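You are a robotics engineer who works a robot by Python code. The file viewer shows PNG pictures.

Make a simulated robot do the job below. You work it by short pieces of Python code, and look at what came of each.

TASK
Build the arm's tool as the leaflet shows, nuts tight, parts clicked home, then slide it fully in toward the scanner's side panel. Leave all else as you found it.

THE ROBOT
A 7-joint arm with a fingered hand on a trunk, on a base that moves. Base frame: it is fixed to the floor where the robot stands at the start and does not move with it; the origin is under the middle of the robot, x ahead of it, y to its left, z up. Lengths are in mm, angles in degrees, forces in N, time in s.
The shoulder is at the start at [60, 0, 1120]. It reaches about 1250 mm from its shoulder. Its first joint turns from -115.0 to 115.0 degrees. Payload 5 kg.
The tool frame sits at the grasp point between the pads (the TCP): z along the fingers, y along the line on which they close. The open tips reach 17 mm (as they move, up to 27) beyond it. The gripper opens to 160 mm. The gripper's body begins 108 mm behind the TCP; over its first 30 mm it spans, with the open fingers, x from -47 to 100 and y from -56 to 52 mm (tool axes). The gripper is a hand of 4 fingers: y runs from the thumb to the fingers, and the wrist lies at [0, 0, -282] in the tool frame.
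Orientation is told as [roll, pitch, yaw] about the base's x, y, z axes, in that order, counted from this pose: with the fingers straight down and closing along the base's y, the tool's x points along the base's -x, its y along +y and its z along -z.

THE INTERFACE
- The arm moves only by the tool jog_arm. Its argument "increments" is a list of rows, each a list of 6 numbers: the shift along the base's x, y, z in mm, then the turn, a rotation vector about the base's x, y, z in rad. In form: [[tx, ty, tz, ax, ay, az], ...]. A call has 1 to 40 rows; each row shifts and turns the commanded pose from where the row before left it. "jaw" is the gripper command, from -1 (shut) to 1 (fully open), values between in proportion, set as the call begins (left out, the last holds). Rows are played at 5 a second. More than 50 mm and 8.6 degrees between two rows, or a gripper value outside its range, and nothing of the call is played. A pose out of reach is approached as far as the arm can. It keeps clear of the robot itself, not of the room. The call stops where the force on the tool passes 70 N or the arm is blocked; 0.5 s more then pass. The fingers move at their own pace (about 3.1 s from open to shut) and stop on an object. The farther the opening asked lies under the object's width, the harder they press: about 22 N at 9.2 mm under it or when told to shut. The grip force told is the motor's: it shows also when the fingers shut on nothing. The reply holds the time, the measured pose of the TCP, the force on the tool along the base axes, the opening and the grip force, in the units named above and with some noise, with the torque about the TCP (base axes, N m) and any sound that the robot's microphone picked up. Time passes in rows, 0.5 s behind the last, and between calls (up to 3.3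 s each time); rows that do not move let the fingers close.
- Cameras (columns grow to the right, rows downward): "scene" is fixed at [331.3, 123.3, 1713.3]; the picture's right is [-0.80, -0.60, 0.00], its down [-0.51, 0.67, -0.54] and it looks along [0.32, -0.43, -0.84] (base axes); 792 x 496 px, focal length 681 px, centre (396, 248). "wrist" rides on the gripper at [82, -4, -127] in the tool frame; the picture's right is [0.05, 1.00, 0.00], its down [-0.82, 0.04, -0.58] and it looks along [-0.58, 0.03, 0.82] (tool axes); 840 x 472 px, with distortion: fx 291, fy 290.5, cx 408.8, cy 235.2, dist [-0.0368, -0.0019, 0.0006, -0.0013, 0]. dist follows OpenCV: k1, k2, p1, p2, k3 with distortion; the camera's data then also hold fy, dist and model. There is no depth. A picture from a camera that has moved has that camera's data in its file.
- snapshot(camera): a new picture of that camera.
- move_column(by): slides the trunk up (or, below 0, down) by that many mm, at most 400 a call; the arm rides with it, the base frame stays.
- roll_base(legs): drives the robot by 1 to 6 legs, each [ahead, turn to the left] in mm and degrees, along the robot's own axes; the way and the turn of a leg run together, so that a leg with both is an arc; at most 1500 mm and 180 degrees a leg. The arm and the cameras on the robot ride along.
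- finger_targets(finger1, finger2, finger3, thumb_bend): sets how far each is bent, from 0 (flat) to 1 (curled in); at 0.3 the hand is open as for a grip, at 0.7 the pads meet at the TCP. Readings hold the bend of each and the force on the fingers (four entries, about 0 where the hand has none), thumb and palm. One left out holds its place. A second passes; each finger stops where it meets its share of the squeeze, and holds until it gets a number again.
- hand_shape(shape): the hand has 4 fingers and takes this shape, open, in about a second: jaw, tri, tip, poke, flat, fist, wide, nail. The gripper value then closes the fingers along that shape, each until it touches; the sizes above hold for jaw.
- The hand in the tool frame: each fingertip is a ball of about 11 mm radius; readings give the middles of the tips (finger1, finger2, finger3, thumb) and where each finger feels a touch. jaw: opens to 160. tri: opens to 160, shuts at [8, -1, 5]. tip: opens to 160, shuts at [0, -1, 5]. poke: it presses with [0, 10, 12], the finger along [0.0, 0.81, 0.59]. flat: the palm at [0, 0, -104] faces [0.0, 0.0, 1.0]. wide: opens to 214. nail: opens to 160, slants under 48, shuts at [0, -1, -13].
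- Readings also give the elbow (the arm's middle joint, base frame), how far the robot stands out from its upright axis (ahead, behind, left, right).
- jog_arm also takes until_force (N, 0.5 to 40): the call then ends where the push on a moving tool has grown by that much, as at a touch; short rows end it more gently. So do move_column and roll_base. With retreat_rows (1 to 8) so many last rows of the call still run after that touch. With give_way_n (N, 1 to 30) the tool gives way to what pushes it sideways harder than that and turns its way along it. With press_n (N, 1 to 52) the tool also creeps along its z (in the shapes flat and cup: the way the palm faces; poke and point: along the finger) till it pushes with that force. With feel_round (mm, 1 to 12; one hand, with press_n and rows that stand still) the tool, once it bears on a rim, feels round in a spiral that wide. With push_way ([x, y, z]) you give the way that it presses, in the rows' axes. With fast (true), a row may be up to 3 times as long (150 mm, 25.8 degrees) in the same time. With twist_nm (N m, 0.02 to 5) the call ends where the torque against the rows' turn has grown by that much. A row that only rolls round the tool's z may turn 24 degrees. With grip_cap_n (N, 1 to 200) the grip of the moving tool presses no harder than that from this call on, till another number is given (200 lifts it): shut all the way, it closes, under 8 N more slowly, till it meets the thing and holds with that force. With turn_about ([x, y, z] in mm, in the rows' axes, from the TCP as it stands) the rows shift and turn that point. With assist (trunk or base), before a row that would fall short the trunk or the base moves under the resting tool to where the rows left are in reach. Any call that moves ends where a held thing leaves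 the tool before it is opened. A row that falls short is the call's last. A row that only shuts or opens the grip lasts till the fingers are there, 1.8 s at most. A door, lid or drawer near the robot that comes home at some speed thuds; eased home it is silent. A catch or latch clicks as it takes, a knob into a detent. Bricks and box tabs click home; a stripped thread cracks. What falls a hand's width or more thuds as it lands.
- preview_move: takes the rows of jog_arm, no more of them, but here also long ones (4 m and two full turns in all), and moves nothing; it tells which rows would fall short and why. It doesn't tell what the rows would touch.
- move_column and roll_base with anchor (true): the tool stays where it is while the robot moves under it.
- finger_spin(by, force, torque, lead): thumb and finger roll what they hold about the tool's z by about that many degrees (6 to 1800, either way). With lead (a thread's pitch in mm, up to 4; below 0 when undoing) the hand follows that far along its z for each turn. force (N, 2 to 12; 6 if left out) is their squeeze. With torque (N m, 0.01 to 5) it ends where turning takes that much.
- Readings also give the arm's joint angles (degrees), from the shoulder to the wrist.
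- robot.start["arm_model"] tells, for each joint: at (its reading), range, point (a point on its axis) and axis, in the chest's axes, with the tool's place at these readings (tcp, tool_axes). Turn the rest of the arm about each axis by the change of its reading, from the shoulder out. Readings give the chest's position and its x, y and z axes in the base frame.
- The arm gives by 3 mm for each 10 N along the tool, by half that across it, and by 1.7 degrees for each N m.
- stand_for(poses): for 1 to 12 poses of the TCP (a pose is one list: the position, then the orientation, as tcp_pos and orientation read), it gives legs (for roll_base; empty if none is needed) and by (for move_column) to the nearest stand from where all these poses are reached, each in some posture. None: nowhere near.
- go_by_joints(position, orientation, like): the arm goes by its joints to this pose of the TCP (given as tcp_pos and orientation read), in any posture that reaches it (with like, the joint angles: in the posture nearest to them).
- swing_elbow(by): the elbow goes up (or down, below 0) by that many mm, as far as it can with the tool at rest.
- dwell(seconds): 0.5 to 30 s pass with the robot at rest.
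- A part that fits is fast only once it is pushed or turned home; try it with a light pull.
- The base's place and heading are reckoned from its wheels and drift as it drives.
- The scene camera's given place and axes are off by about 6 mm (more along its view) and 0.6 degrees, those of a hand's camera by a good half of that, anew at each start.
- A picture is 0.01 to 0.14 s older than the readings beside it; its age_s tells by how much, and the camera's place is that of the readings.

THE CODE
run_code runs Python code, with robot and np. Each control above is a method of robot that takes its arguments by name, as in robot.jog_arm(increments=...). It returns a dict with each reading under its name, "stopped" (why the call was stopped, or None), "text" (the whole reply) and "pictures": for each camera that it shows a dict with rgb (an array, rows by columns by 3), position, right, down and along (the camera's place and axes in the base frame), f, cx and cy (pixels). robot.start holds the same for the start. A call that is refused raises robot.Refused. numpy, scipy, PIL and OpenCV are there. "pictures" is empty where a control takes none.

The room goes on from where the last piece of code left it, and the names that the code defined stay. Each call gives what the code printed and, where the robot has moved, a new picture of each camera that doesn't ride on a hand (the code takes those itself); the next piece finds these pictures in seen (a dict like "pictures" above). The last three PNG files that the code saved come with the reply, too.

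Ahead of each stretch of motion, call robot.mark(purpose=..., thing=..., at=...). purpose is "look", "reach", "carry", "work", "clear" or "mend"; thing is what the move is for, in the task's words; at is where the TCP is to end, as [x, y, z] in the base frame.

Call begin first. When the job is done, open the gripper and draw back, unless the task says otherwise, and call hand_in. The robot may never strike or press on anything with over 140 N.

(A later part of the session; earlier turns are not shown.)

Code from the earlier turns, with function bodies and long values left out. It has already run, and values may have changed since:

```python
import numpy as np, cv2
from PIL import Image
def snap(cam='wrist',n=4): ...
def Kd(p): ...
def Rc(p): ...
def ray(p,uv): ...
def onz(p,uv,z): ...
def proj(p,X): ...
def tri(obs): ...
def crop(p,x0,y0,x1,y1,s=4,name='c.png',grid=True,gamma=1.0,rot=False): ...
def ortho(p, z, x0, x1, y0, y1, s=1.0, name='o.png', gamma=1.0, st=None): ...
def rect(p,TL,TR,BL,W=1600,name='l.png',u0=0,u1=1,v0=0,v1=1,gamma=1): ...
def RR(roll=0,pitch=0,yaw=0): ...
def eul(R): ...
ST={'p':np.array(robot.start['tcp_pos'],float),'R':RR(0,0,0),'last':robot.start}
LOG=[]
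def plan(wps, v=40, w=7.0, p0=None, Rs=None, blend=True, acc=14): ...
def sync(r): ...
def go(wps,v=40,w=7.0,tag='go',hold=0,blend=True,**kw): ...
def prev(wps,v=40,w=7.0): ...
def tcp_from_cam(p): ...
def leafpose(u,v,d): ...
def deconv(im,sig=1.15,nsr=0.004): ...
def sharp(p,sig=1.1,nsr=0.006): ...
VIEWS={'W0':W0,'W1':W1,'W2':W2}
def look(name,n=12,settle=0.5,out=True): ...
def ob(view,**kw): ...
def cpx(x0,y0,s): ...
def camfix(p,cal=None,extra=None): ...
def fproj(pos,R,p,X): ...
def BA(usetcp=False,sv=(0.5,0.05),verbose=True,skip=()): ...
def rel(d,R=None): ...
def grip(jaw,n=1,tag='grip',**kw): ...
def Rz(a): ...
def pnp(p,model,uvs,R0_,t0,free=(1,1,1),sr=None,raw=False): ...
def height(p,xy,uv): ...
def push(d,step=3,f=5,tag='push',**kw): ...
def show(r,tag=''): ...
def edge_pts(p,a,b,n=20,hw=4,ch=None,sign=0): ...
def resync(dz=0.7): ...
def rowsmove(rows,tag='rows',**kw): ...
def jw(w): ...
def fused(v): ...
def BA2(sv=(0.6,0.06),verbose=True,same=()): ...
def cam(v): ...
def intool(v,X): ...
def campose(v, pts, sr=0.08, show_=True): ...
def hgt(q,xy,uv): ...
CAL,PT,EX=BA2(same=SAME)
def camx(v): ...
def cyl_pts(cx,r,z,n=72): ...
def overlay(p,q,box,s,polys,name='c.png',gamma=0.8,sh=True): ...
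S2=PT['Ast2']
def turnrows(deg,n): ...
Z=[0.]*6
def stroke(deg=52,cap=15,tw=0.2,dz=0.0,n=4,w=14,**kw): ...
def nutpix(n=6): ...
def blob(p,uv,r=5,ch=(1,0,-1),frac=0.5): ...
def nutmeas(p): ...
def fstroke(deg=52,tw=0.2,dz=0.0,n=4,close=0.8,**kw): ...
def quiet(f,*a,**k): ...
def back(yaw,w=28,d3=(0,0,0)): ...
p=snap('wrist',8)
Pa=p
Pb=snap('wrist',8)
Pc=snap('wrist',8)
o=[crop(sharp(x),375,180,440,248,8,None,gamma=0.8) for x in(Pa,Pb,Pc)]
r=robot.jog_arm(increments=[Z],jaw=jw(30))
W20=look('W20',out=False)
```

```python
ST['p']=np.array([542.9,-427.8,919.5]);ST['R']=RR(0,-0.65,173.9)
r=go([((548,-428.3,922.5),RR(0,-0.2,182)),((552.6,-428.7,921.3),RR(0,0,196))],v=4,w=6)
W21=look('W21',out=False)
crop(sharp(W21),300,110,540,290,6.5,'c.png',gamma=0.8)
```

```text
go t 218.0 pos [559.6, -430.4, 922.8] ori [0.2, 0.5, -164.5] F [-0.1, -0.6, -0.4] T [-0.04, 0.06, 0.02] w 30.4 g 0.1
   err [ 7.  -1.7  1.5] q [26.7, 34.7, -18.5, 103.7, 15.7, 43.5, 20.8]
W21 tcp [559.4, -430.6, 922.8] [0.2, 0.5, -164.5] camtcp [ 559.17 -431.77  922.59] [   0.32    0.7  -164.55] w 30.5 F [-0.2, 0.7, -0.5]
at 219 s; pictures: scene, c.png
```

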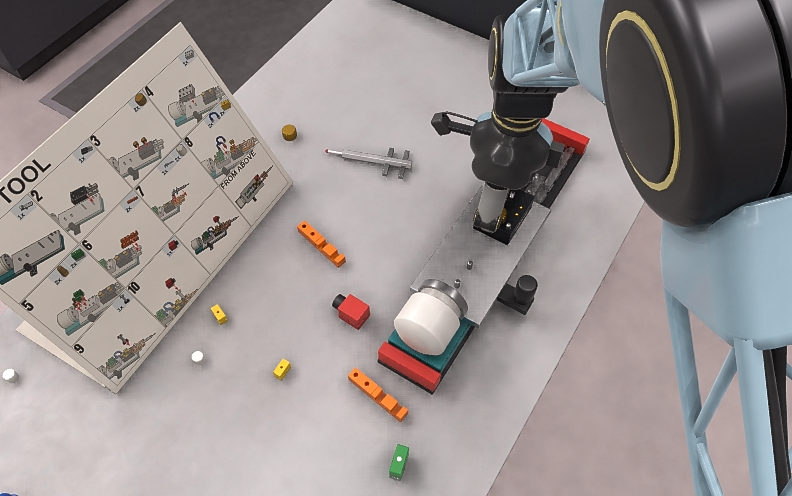

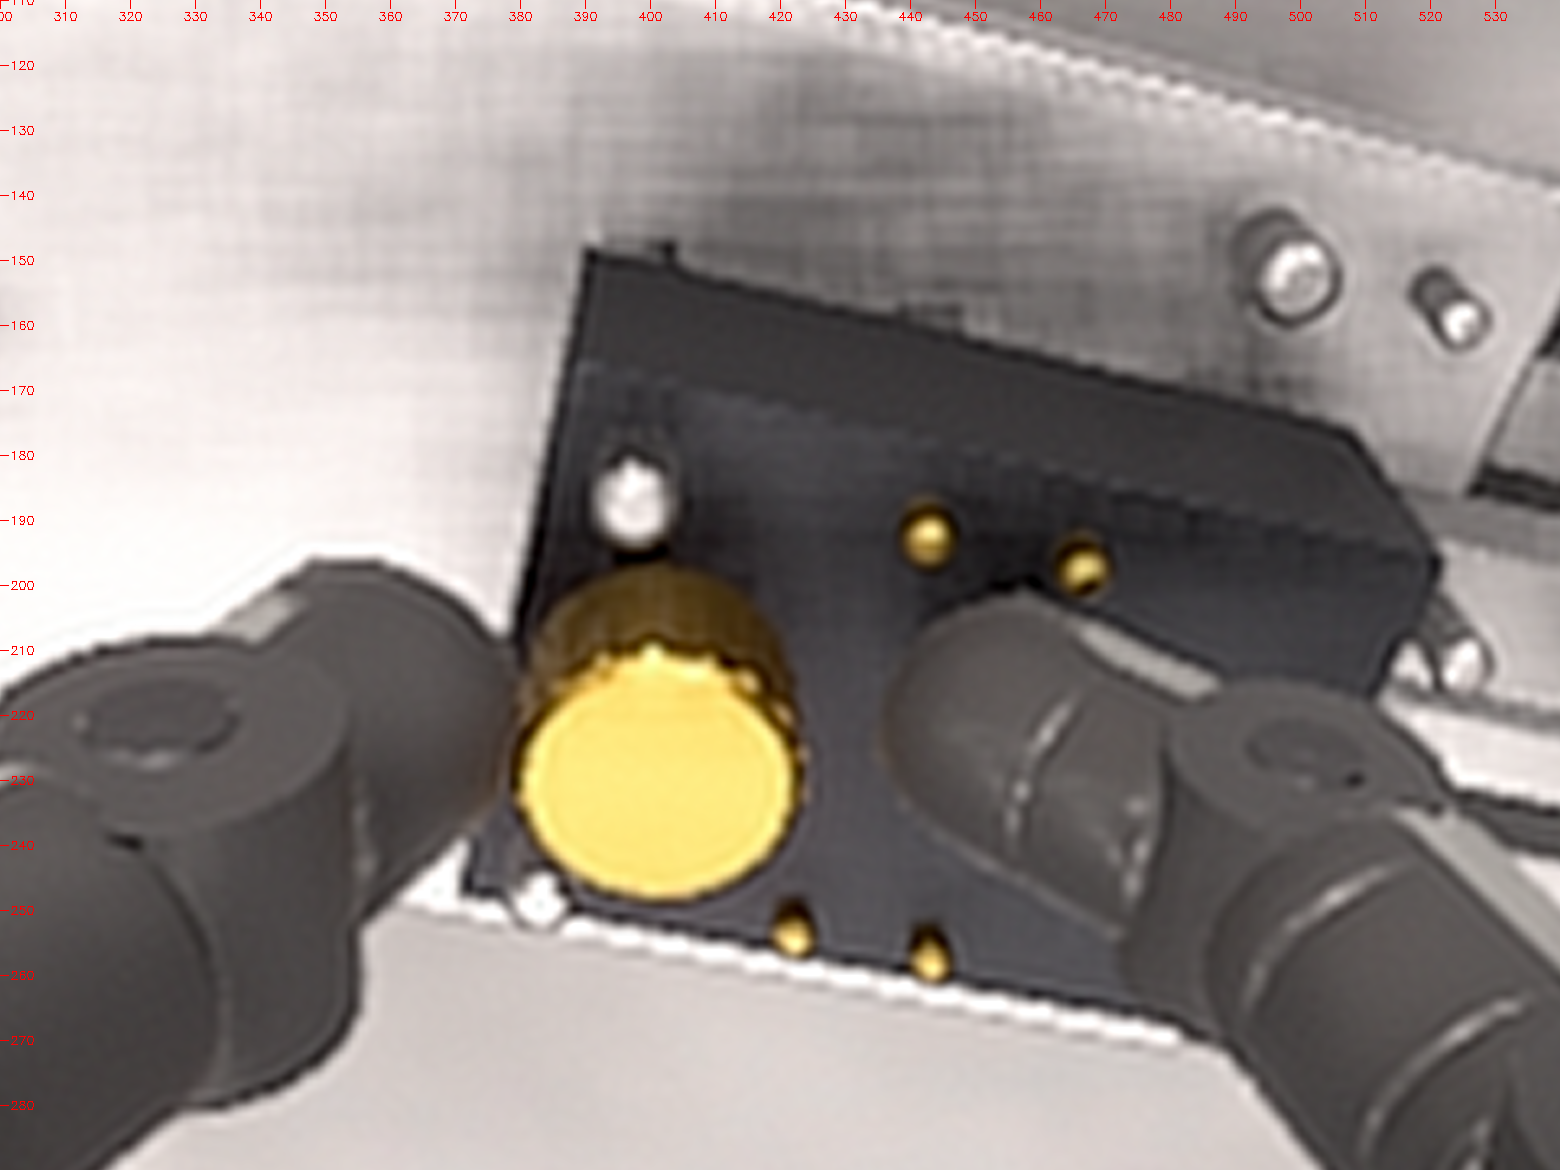

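```python
for t,r_ in LOG[-7:]:
    print(t,r_['clock'],r_['tcp_pos'],r_['orientation'],r_['robot x, y, heading'],r_['chest position'],r_['joint angles'],r_['force'])
for v in('W20','W21'): r_=VIEWS[v]['read'];print(v,r_['clock'],r_['robot x, y, heading'],r_['joint angles'])
r=robot.dwell(seconds=1);show(r,'dwell')
```

```text
back 206.2 [553.7, -429.5, 921.3] [0.3, -0.2, -146.1] [-1.4, 0.7, -0.2] [0.4, 0.0, 1120.9] [29.8, 33.9, -14.4, 104.4, 11.4, 42.9, 5.8] [0.1, 0.2, -0.2]
turn 208.7 [549.4, -427.4, 920.7] [0.2, -0.1, 156.5] [-1.3, 0.7, -0.2] [0.1, 0.0, 1120.9] [19.4, 36.1, -28.5, 104.7, 23.2, 45.0, 53.4] [-2.1, 1.6, 0.2]
back 210.8 [550.6, -428.1, 921.5] [0.4, -0.3, -146.4] [-1.4, 0.7, -0.2] [0.3, -0.2, 1120.9] [29.7, 33.7, -14.5, 104.8, 11.4, 42.6, 5.9] [0.2, 0.0, 0.2]
t1 212.8 [548.0, -429.5, 921.3] [0.1, -0.4, -166.3] [-1.5, 0.7, -0.2] [-0.1, -0.4, 1120.9] [26.1, 34.5, -19.5, 104.7, 15.4, 43.6, 22.5] [-5.6, -3.8, -0.3]
t2 214.0 [544.0, -427.1, 920.7] [-0.1, -0.6, 173.6] [-1.5, 0.7, -0.2] [0.6, 1.2, 1120.1] [22.6, 35.3, -24.4, 104.9, 19.4, 44.6, 39.0] [-15.2, 3.9, 0.0]
open 216.2 [543.7, -426.5, 918.7] [-0.1, -0.7, 173.9] [-1.4, 0.7, -0.2] [-0.4, 0.1, 1120.2] [22.7, 35.2, -24.4, 105.1, 19.3, 44.5, 38.7] [0.9, -0.2, 0.2]
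go 218.0 [559.6, -430.4, 922.8] [0.2, 0.5, -164.5] [-1.4, 0.7, -0.2] [-0.4, 0.2, 1120.2] [26.7, 34.7, -18.5, 103.7, 15.7, 43.5, 20.8] [-0.1, -0.6, -0.4]
W20 216.7 [-1.4, 0.7, -0.2] [22.7, 35.2, -24.4, 105.1, 19.3, 44.5, 38.7]
W21 218.5 [-1.4, 0.7, -0.2] [26.7, 34.7, -18.5, 103.7, 15.8, 43.5, 20.9]
dwell t 219.5 pos [559.4, -430.6, 922.8] ori [0.2, 0.5, -164.6] F [-0.5, -0.4, -1.1] T [0.02, 0.0, 0.0] w 30.5 g 0.1
   >> mean force: [-0.1, -0.04, -0.1]
at 220 s; pictures: scene
```

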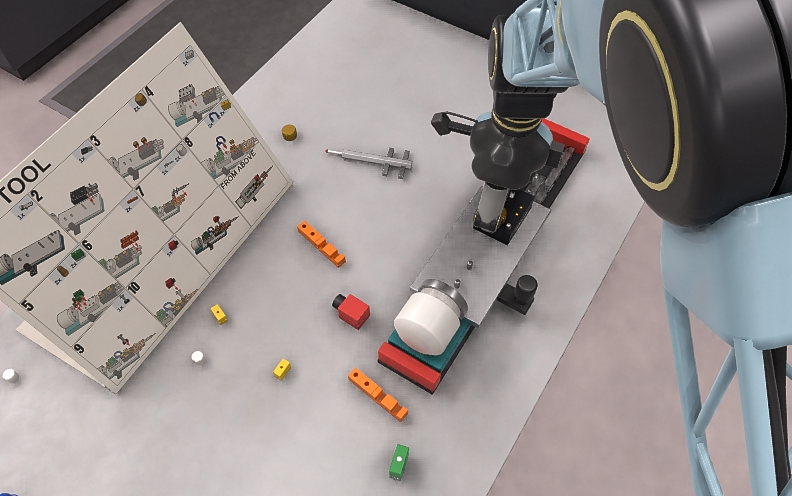

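```python
ST['p']=np.array([559.4,-430.9,922.8]);ST['R']=RR(0.25,0.6,-164.55)
r=go([((552.6,-428.7,921.2),RR(0,0,-160))],v=3,w=3)
W22=look('W22',out=False)
crop(sharp(W22),300,110,540,290,6.5,'c.png',gamma=0.8)
```

```text
go t 220.7 pos [553.8, -427.0, 922.5] ori [0.1, -0.1, -160.2] F [-0.6, -0.1, -0.7] T [-0.01, -0.01, -0.01] w 30.5 g 0.0
   err [1.2 1.7 1.3] q [27.2, 34.3, -17.8, 104.5, 14.4, 43.4, 17.4]
W22 tcp [553.7, -427.3, 922.3] [0.0, -0.1, -160.2] camtcp [ 552.52 -428.66  921.27] [   0.11   -0.01 -160.28] w 30.5 F [-0.1, -0.3, 0.4]
at 221 s; pictures: scene, c.png
```

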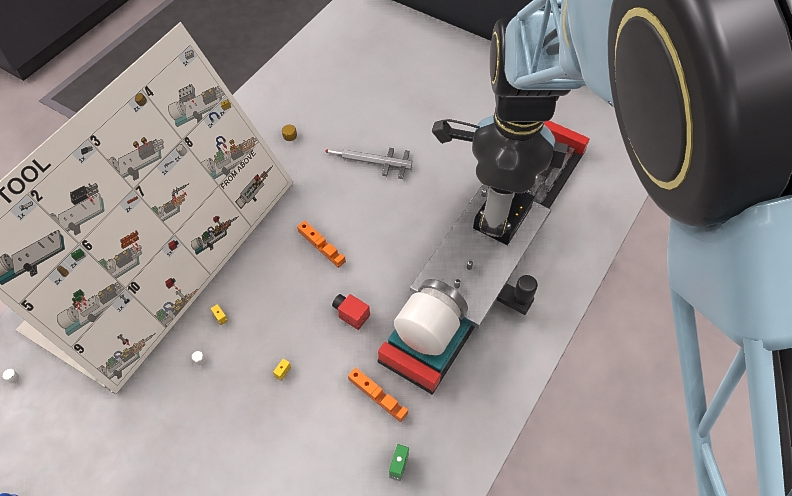

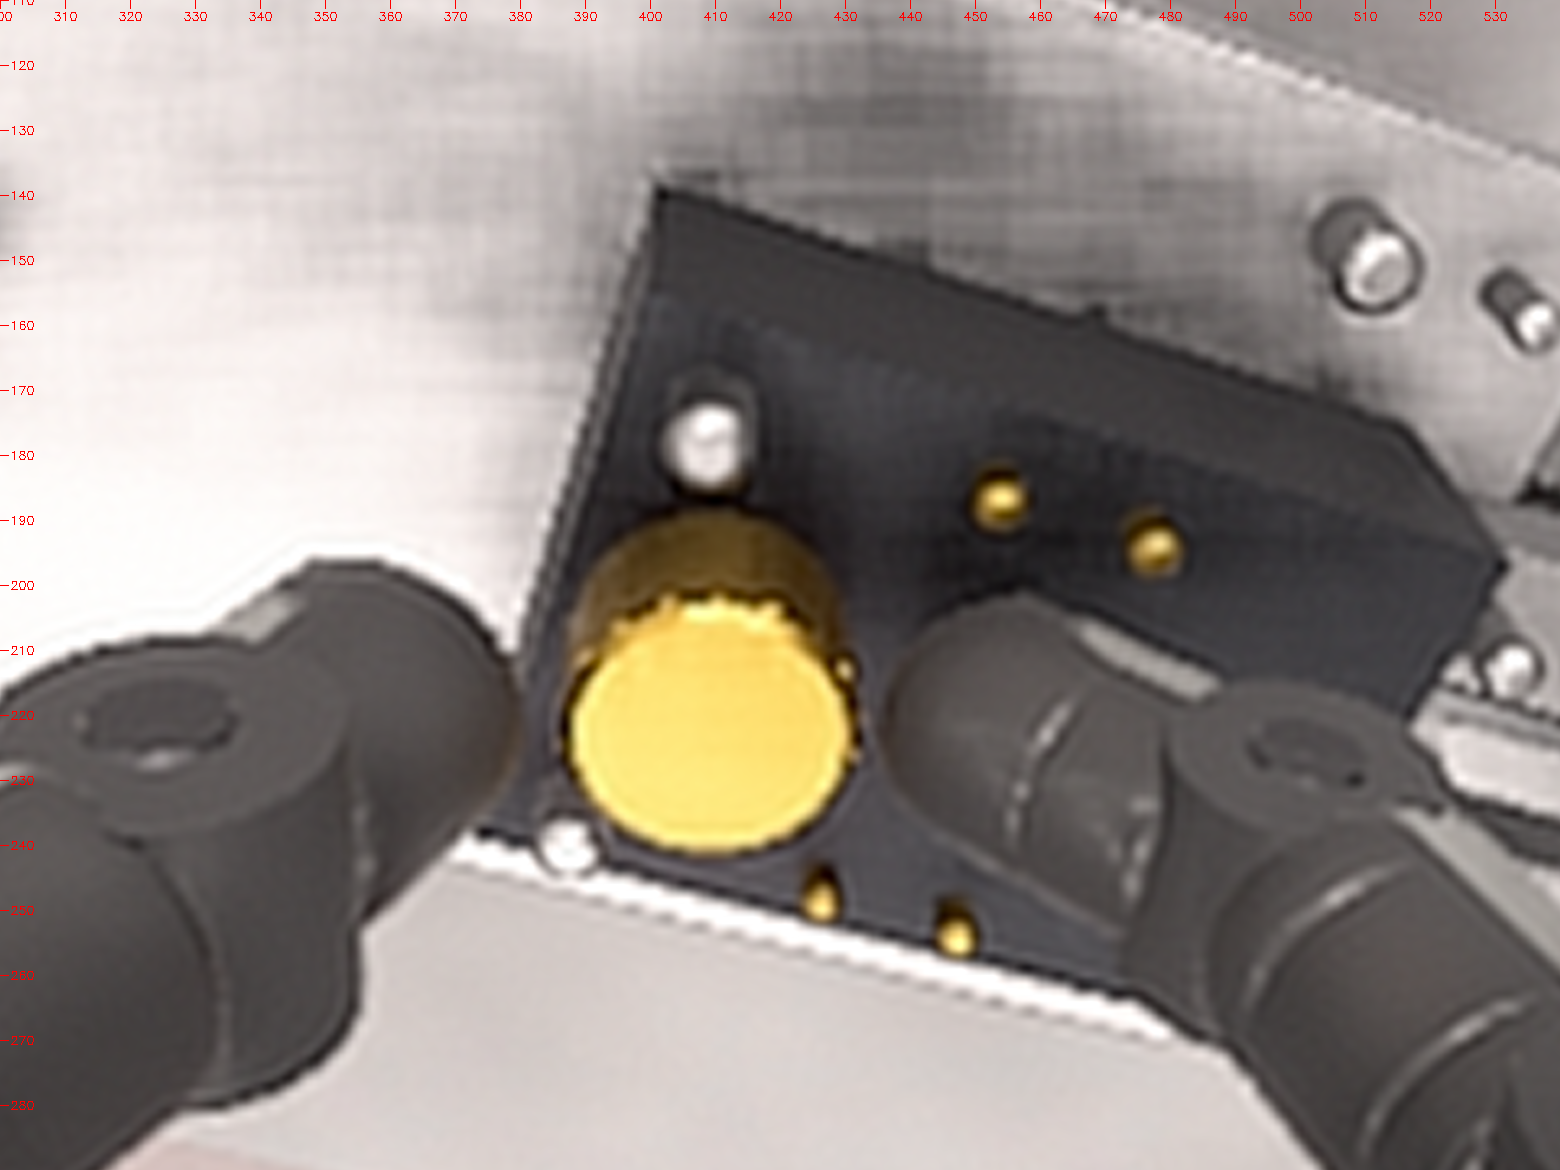

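```python
c=cpx(300,110,6.5)
q22=campose('W22',[(PT['AsR1'],c(1001,499)),(PT['AsR2'],c(1155,549)),(PT['ApR'],c(709,441)),(PT['AbR'],c(655,184)),(PT['pAt'],c(1380,268)),(PT['pBt'],c(1537,325)),(PT['AjR0'],c(1514,672)),(PT['AsL1'],c(821,902)),(PT['AsL2'],c(956,938)),(PT['ApL'],c(567,848)),(PT['AcFR'],c(1508,565))])
overlay(W22,q22,(370,170,450,255),12,[(cyl_pts(S2,11.3,917.4),(0,255,0)),(cyl_pts(S2,11.3,901.8),(0,255,0))],'c2.png',0.6)
robot.mark(purpose='work',thing='screw the rear nut tight',at=[552.8,-429,920.3])
d=ST['R']@np.array([0.3,0.8,0.8])
r=robot.jog_arm(increments=[list(map(float,d))+[0,0,0.],Z,Z,Z,Z],jaw=jw(9));show(r,'grip');print(r['finger forces']);ST['p']=ST['p']+d
Pa=snap('wrist',8)
r=robot.jog_arm(increments=turnrows(-12,3));show(r,'t1');print(r['finger forces']);ST['R']=Rz(-12)@ST['R']
Pb=snap('wrist',8)
o=[crop(sharp(x),375,180,440,248,10,None,gamma=0.8) for x in(Pa,Pb)]
Image.fromarray(np.hstack(o)).save('c.png')
```

```text
campose W22 [-0.75  0.05 -0.41  0.01 -0.04 -0.07] T [ 552.46 -427.74  921.8 ] res [0.5 0.2 0.3 0.9 0.  0.8 0.7 0.4 0.5 0.2 0.1]
grip t 223.2 pos [554.4, -428.4, 920.4] ori [0.0, -0.2, -160.2] F [-2.1, -0.7, 0.6] T [-0.03, 0.0, 0.03] w 21.6 g 22.2
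   >> mean force: [-0.12, 0.09, 0.08] | touch: [-, [-0.8, 11.9, 4.5], -, [-0.2, -12.2, 3.6]]
[0.0, 18.0, 0.1, 0.0, 18.2, 0.1]
t1 t 224.2 pos [554.4, -427.3, 921.5] ori [-0.1, -0.3, -171.5] F [0.1, -3.1, -0.4] T [-0.13, 0.0, 0.16] w 21.2 g 22.0
   >> touch: [-, [-0.2, 12.3, 5.9], [-25.5, 93.2, 11.9], [-0.1, -11.1, 3.3]]
[0.1, 19.5, 0.8, 0.1, 16.7, 0.0]
at 224 s; pictures: scene, c2.png, c.png
```

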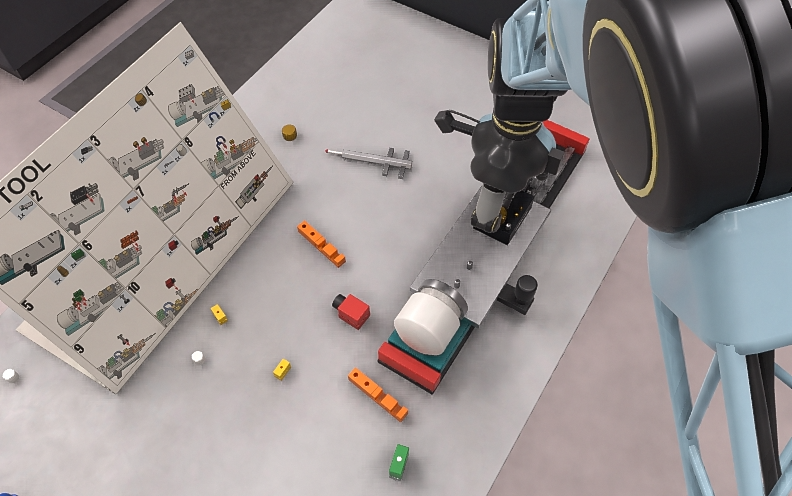

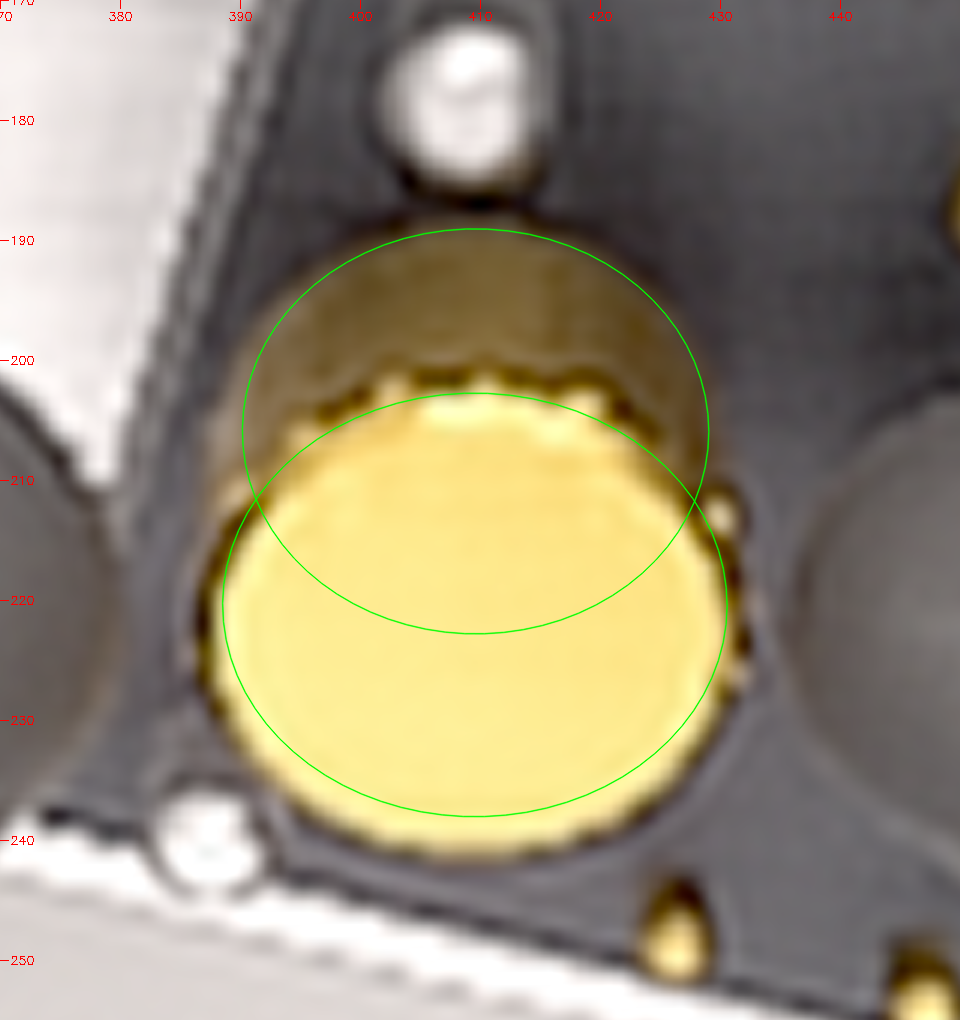

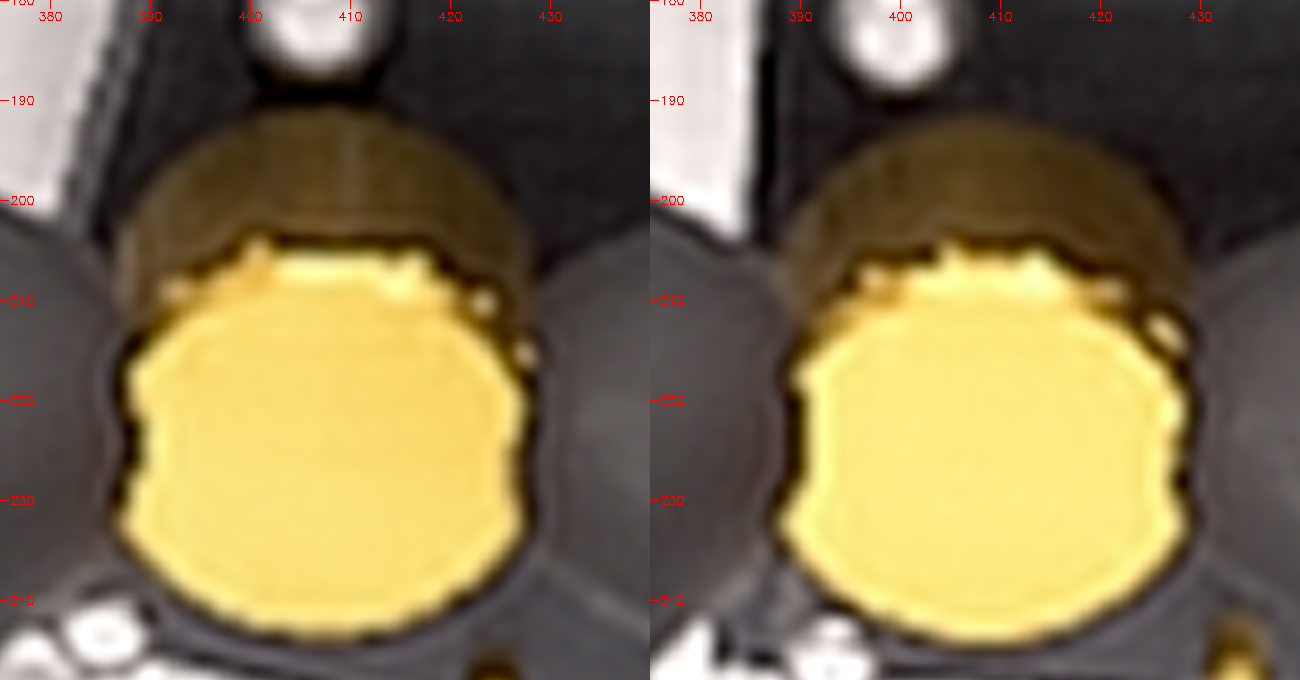

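```python
robot.mark(purpose='clear',thing='rear brass nut',at=[640,-425,985])
r=robot.jog_arm(increments=[Z],jaw=jw(44));show(r,'open')
r=go([rel([0,0,30]),((640,-425,985),RR(0,0,-210))],v=35)
for y in(100,-260):
    print(robot.stand_for(poses=[[955.5,-416.4,839,0,0,100],[955.5,-416.4,885,0,0,100],[556,-476,921,0,0,184],[420,95,850,0,0,0],[960,150,839,0,0,-90]])['text']);break
prev([((955.5,-416.4,880),RR(0,0,100))])
```

```text
open t 226.4 pos [553.1, -427.3, 921.2] ori [-0.1, -0.4, -172.1] F [-0.4, -0.1, 0.1] T [0.0, 0.0, -0.01] w 43.4 g 0.1
   >> mean force: [0.3, -0.69, -0.52]
go t 228.5 pos [640.8, -423.0, 986.3] ori [-0.5, -0.2, 150.1] F [0.6, 0.9, 0.1] T [0.02, 0.0, 0.0] w 43.7 g 0.2
   err [0.8 2.  1.3] q [15.4, 38.4, -30.3, 91.1, 22.4, 57.0, 67.1]
legs: [[0.0, -45.0], [318.2, 0.0], [0.0, 45.0]]
by: 100.0
11 would fall short: row 10, 11 (row 10: the arm is stretched; short by 15.0 mm and 2.0 degrees; no clear posture reaches the last pose from here; it does with the base 200.0 mm ahead and 0.0 to the left; it does with the tool turned by [5.0, -30.0, 0.0] degrees about the base axes; with assist the robot looks for a place from which the rows are in reach)
fingertips at the last pose, as now bent (base frame): [[838.0, -466.0, 895.0], [923.0, -420.0, 875.0], [827.0, -407.0, 895.0], [989.0, -409.0, 877.0]]
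at 228 s; pictures: scene
```

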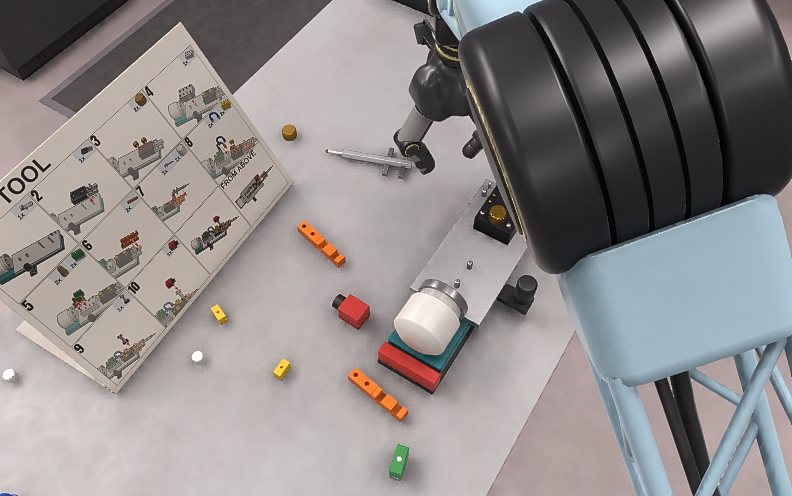

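```python
print(onz(cam('W0'),(625,101),0),onz(cam('W0'),(277,108),0))
robot.mark(purpose='reach',thing='second brass nut',at=[955.5,-416.4,839])
x0=np.array(ST['last']['robot x, y, heading'])
r=robot.roll_base(legs=[[70,0]]);show(r,'roll');print(r['robot x, y, heading'],r['chest position'],r['chest axes'])
x1=np.array(r['robot x, y, heading'])
dh=x1[2]-x0[2]
ST['p']=np.r_[x1[:2],0]+Rz(dh)@(ST['p']+[0.5,1.2,1.0]-np.r_[x0[:2],0]);ST['R']=Rz(dh)@RR(-0.2,0,150.1)
print(ST['p'])
prev([((900,-420,940),RR(0,0,108)),((955.5,-416.4,878),RR(0,0,103))])
```

```text
[371.46 273.06   0.  ] [  478.64 -1078.3      0.  ]
roll t 229.9 pos [711.3, -422.2, 986.5] ori [0.0, -0.3, 150.1] F [0.3, 0.0, 0.4] T [0.0, -0.01, 0.02] w 43.7 g 0.1
[67.7, -2.3, -0.2] [69.9, -0.4, 1119.2] [[1.0, -0.0003, 0.0001], [0.0003, 1.0, 0.0], [-0.0001, 0.0, 1.0]]
[ 709.6 -426.8  986. ]
10 every row is in reach
fingertips at the last pose, as now bent (base frame): [[841.0, -469.0, 893.0], [924.0, -419.0, 872.0], [828.0, -411.0, 893.0], [989.0, -404.0, 874.0]]
at 230 s; pictures: scene
```

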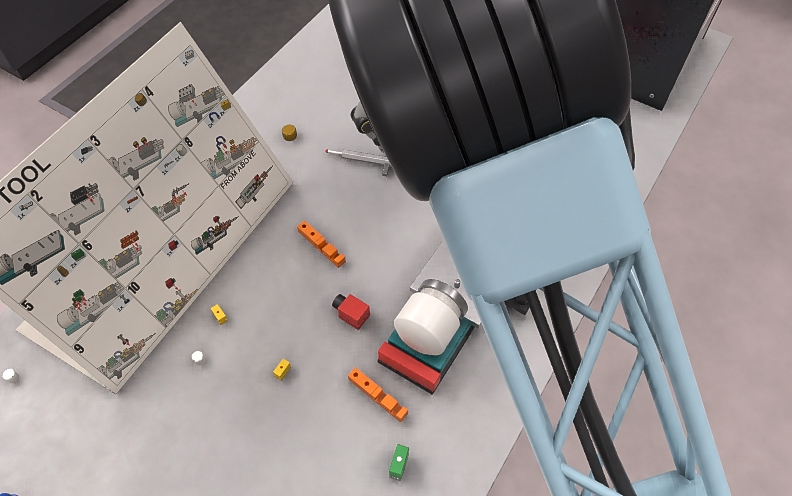

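```python
ST['p']=np.array([711,-422.8,986.3]);ST['R']=RR(-0.1,-0.2,150.1)
r=go([((900,-420,940),RR(0,0,108)),((955.5,-416.4,878),RR(0,0,103))])
W23=look('W23')
crop(sharp(W23),300,120,540,300,6,'c.png')
```

```text
go t 232.3 pos [954.0, -415.9, 877.9] ori [0.3, 0.0, 103.2] F [0.2, 0.6, -0.2] T [-0.04, 0.02, -0.04] w 43.7 g 0.1
   err [-1.5  0.5 -0.1] q [14.9, 70.4, -35.2, 43.0, 34.2, 73.9, 127.7]
W23 tcp [954.0, -415.5, 878.1] [0.1, -0.2, 103.1] camtcp [ 953.94 -416.89  876.75] [  0.17  -0.06 103.09] w 43.7 F [-0.1, 0.0, -0.1]
at 233 s; pictures: scene, w.png, c.png
```

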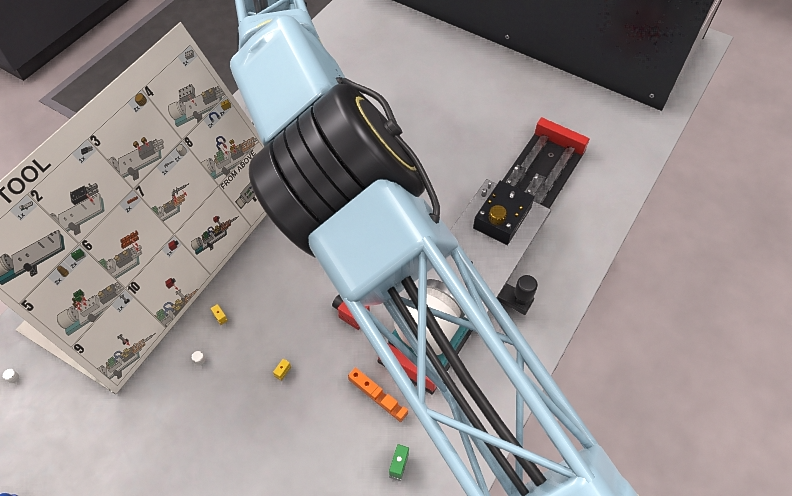

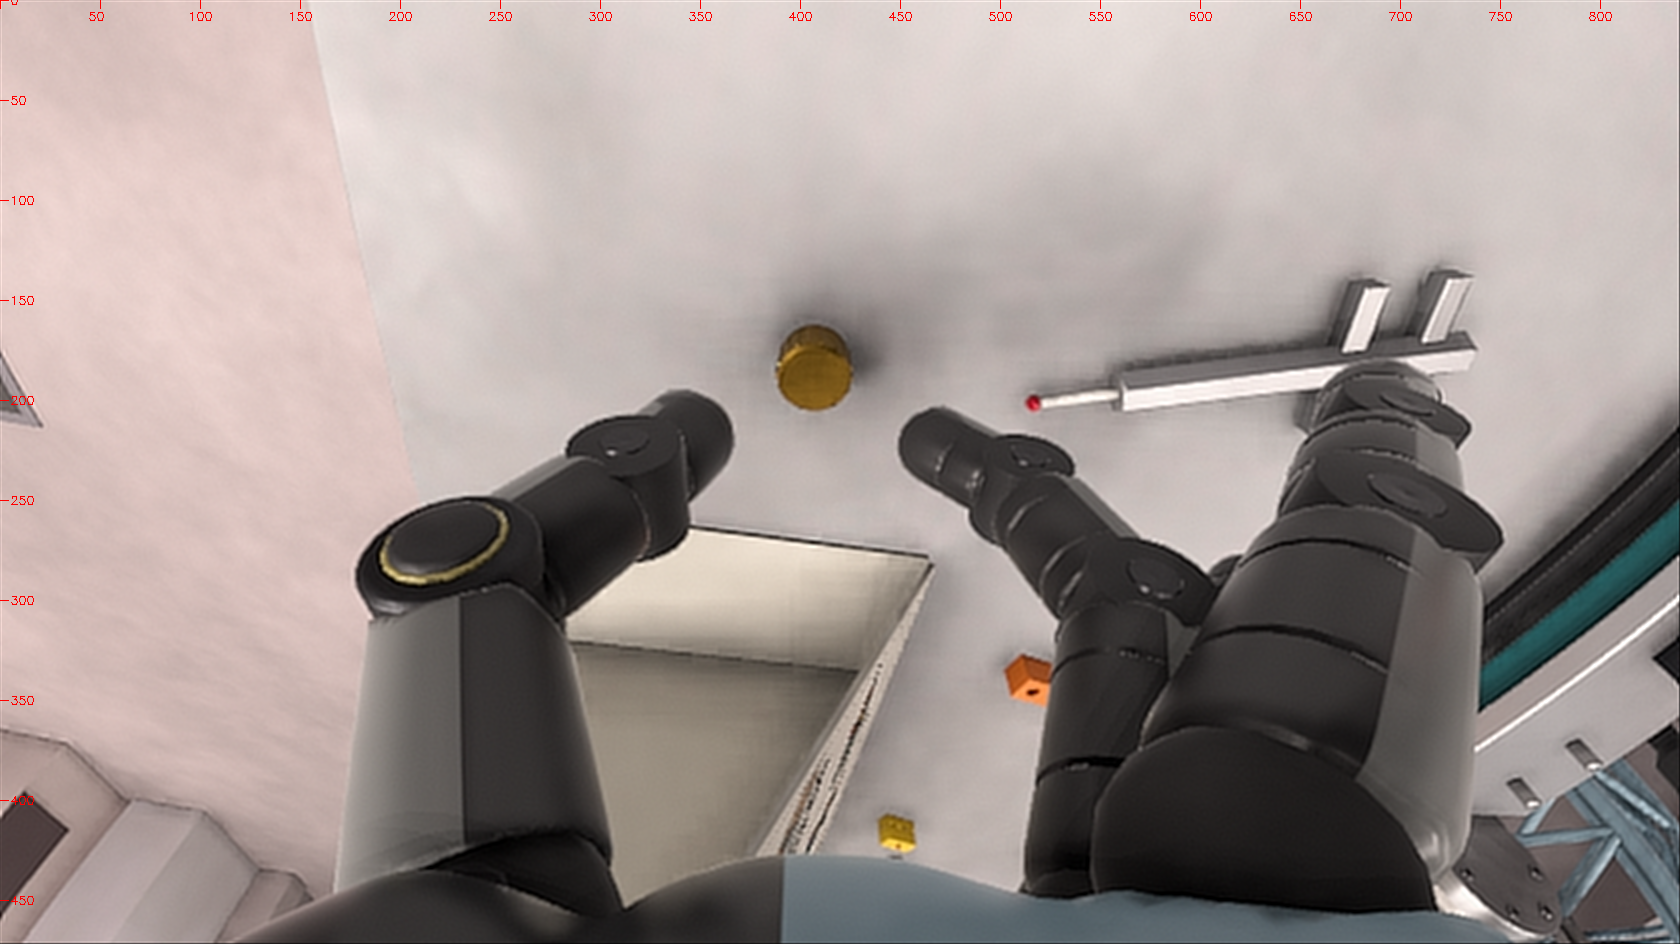

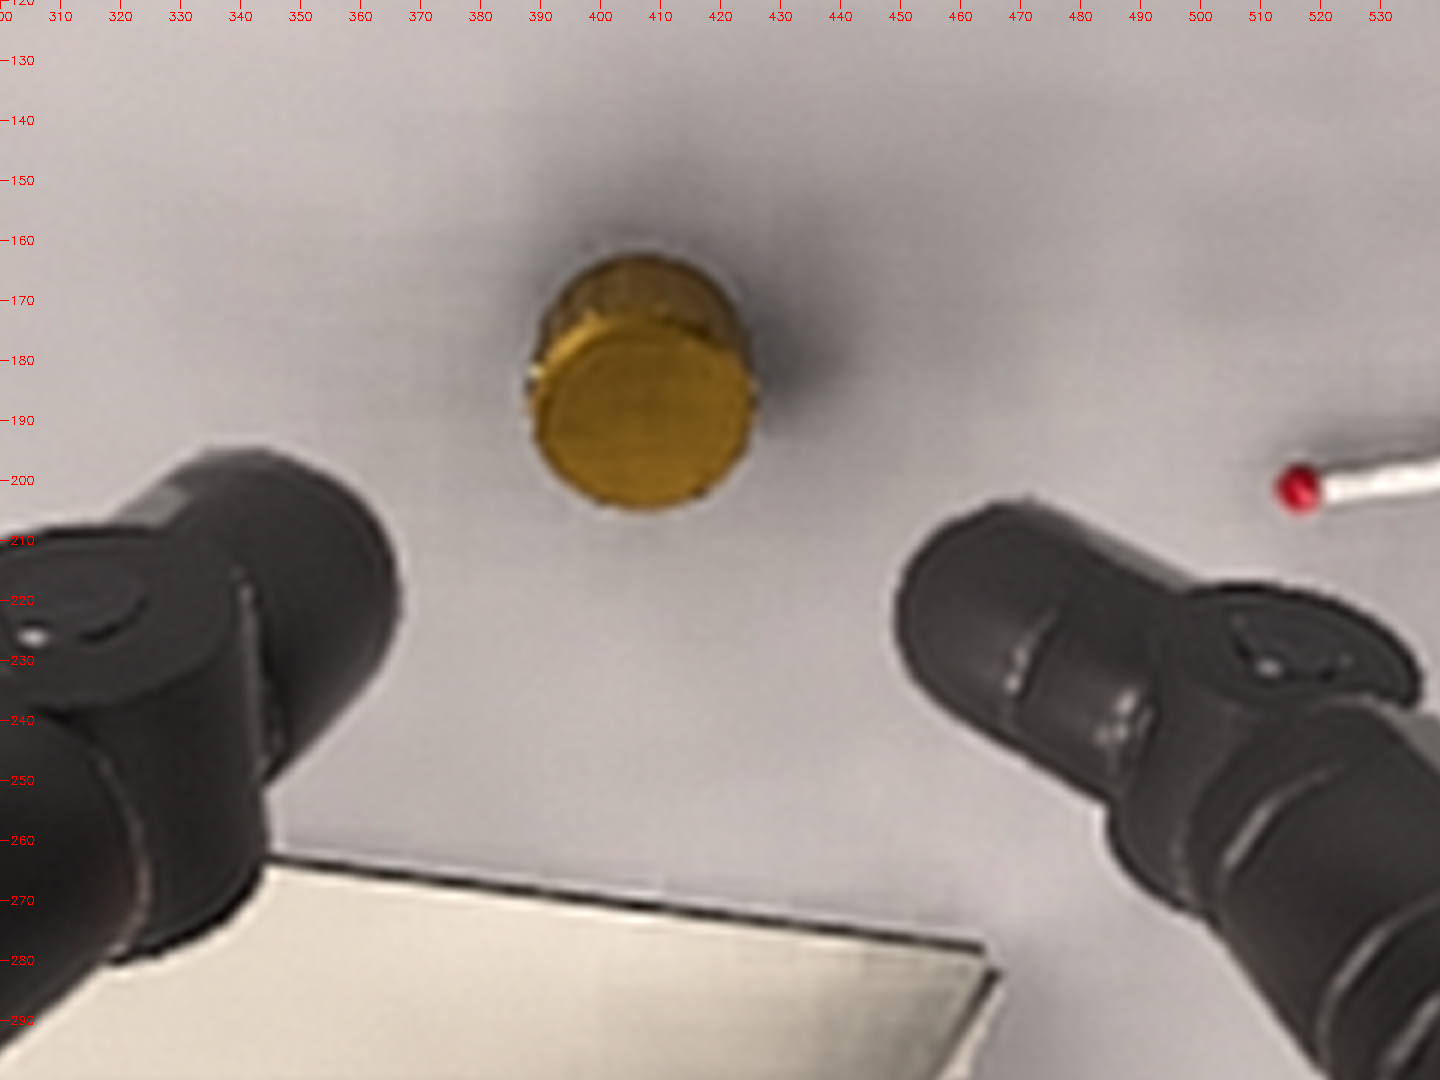

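```python
n=onz(cam('W23'),(407.0,188.0),836.2); print(n,intool('W23',n))
q=fused('W23'); d=n-(q['T']+q['TR']@np.array([0,-0.6,0])); print(d)
r=go([rel([d[0],d[1],-15]),rel([d[0],d[1],-35.5])],v=16,jaw=jw(36))
r=push([0,0,-7],step=1.5,f=2)
r=robot.jog_arm(increments=[[0,0,0.4,0,0,0],Z,Z,Z],jaw=jw(12),grip_cap_n=10);show(r,'grip');print(r['fingertips'],r['finger forces'])
ST['p'][2]+=0.4
W24=look('W24',settle=0,out=False)
crop(sharp(W24),300,140,540,300,6,'c.png')
```

```text
[ 954.95 -417.03  836.2 ] [ 1.19 -0.85 41.81]
[  0.39  -1.04 -41.82]
go t 233.8 pos [955.9, -417.9, 842.2] ori [0.1, -0.2, 103.1] F [0.4, 0.0, -0.2] T [0.01, 0.0, -0.01] w 37.2 g 0.0
   err [ 0.01 -0.46 -0.3 ] q [15.4, 72.7, -34.4, 42.6, 34.7, 72.0, 127.6]
push t 235.2 pos [955.7, -416.2, 838.4] ori [0.0, -0.2, 103.1] F [-0.2, 0.9, 1.2] T [-0.01, -0.05, -0.01] w 37.1 g 0.1
   >> touch: [-, -, -, [3.9, -34.5, 19.0]] | stopped in row 5: the force on the tool changed by as much as was asked; the commanded pose now lies on the row's line, as far along as the tool got
grip t 237.1 pos [955.8, -416.3, 838.4] ori [0.1, -0.2, 103.1] F [0.1, -0.4, 0.3] T [-0.01, 0.0, -0.02] w 21.6 g 9.9
   >> mean force: [-0.26, 0.05, 0.14] | touch: [-, [-0.2, 11.2, 6.3], -, [0.2, -12.0, 3.8]]
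[[30.8, 100.0, 3.3], [0.2, 18.8, 5.8], [-30.4, 104.5, 0.0], [-0.5, -21.6, 3.2]] [0.1, 7.8, 0.1, 0.0, 7.7, 0.1]
W24 tcp [955.8, -416.3, 838.4] [0.1, -0.2, 103.1] camtcp [ 956.25 -417.83  838.18] [  0.21  -0.08 103.  ] w 21.6 F [0.1, -0.4, 0.3]
at 237 s; pictures: scene, c.png
```

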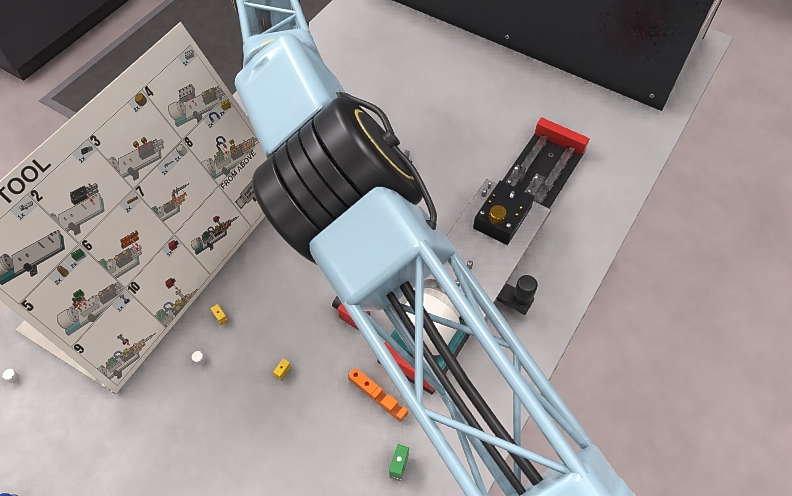

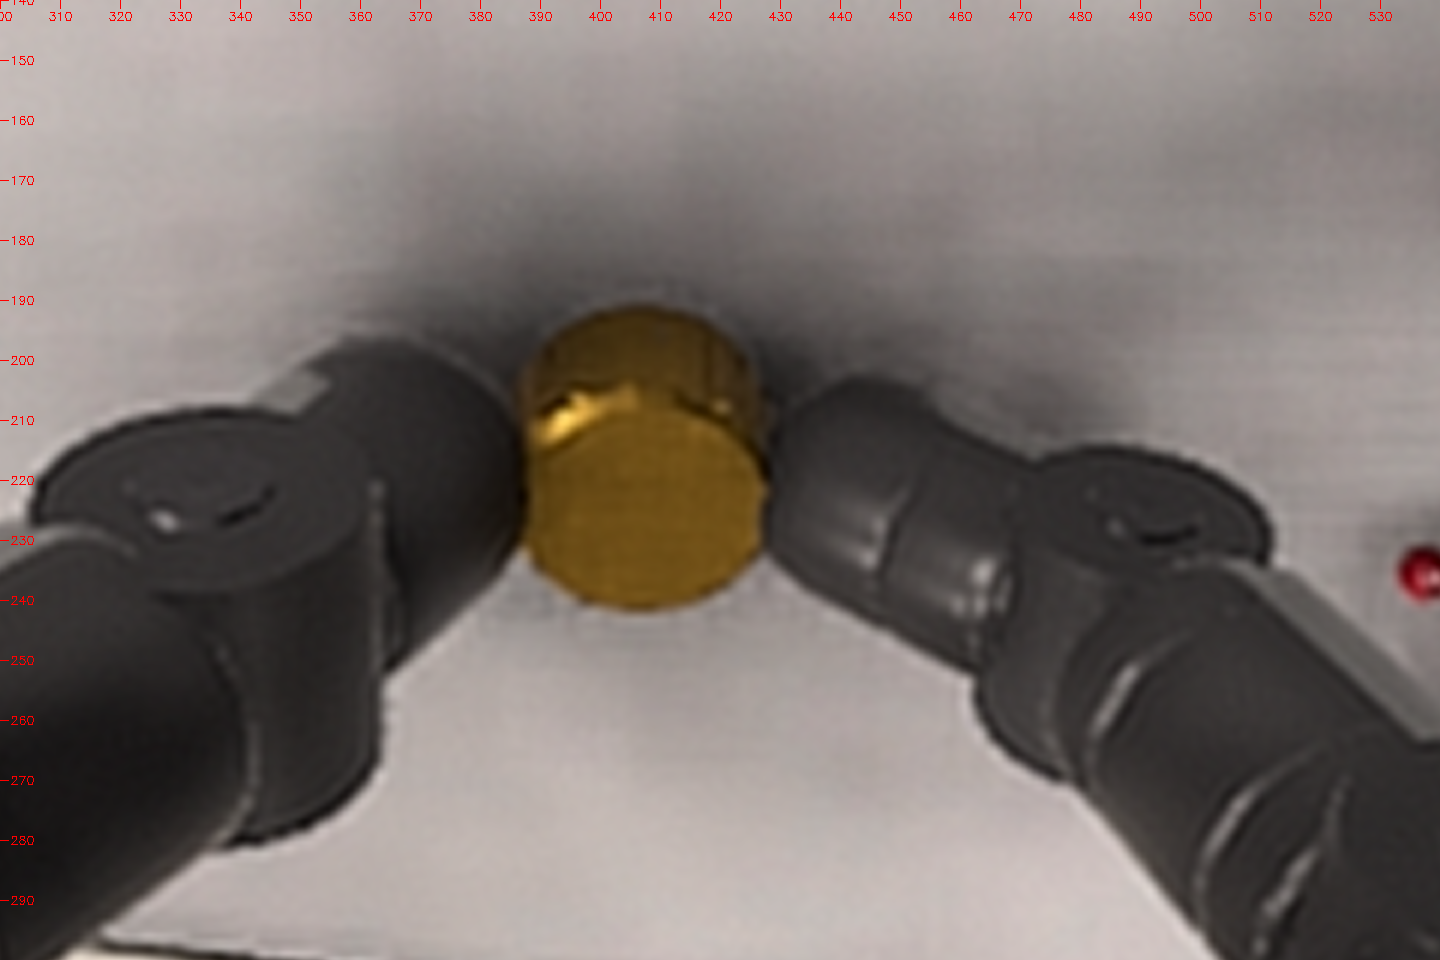

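```python
robot.mark(purpose='carry',thing='second brass nut onto the front stud',at=[556.7,-476.5,925])
wp=[rel([-3,0,35]),((860,-440,950),RR(0,0,120)),((620,-470,975),RR(0,0,200)),((556.4,-476.6,958),RR(0,0,213.6))]
r=go(wp)
W25=look('W25')
crop(sharp(W25),280,90,520,290,6.5,'c.png')
```

```text
go t 241.6 pos [556.0, -476.1, 958.6] ori [0.1, -0.2, -146.5] F [0.3, -0.1, -0.4] T [0.01, 0.04, -0.02] w 21.6 g 10.3
   >> touch: [-, [0.2, 11.3, 5.9], -, [0.1, -12.4, 3.7]]
   err [-0.4  0.5  0.6] q [36.4, 29.9, -15.0, 105.7, 10.2, 45.6, -0.3]
W25 tcp [555.9, -476.5, 958.4] [0.0, -0.2, -146.6] camtcp [ 555.67 -477.59  957.97] [   0.12   -0.15 -146.63] w 21.6 F [0.7, 0.1, -0.2]
at 242 s; pictures: scene, w.png, c.png
```

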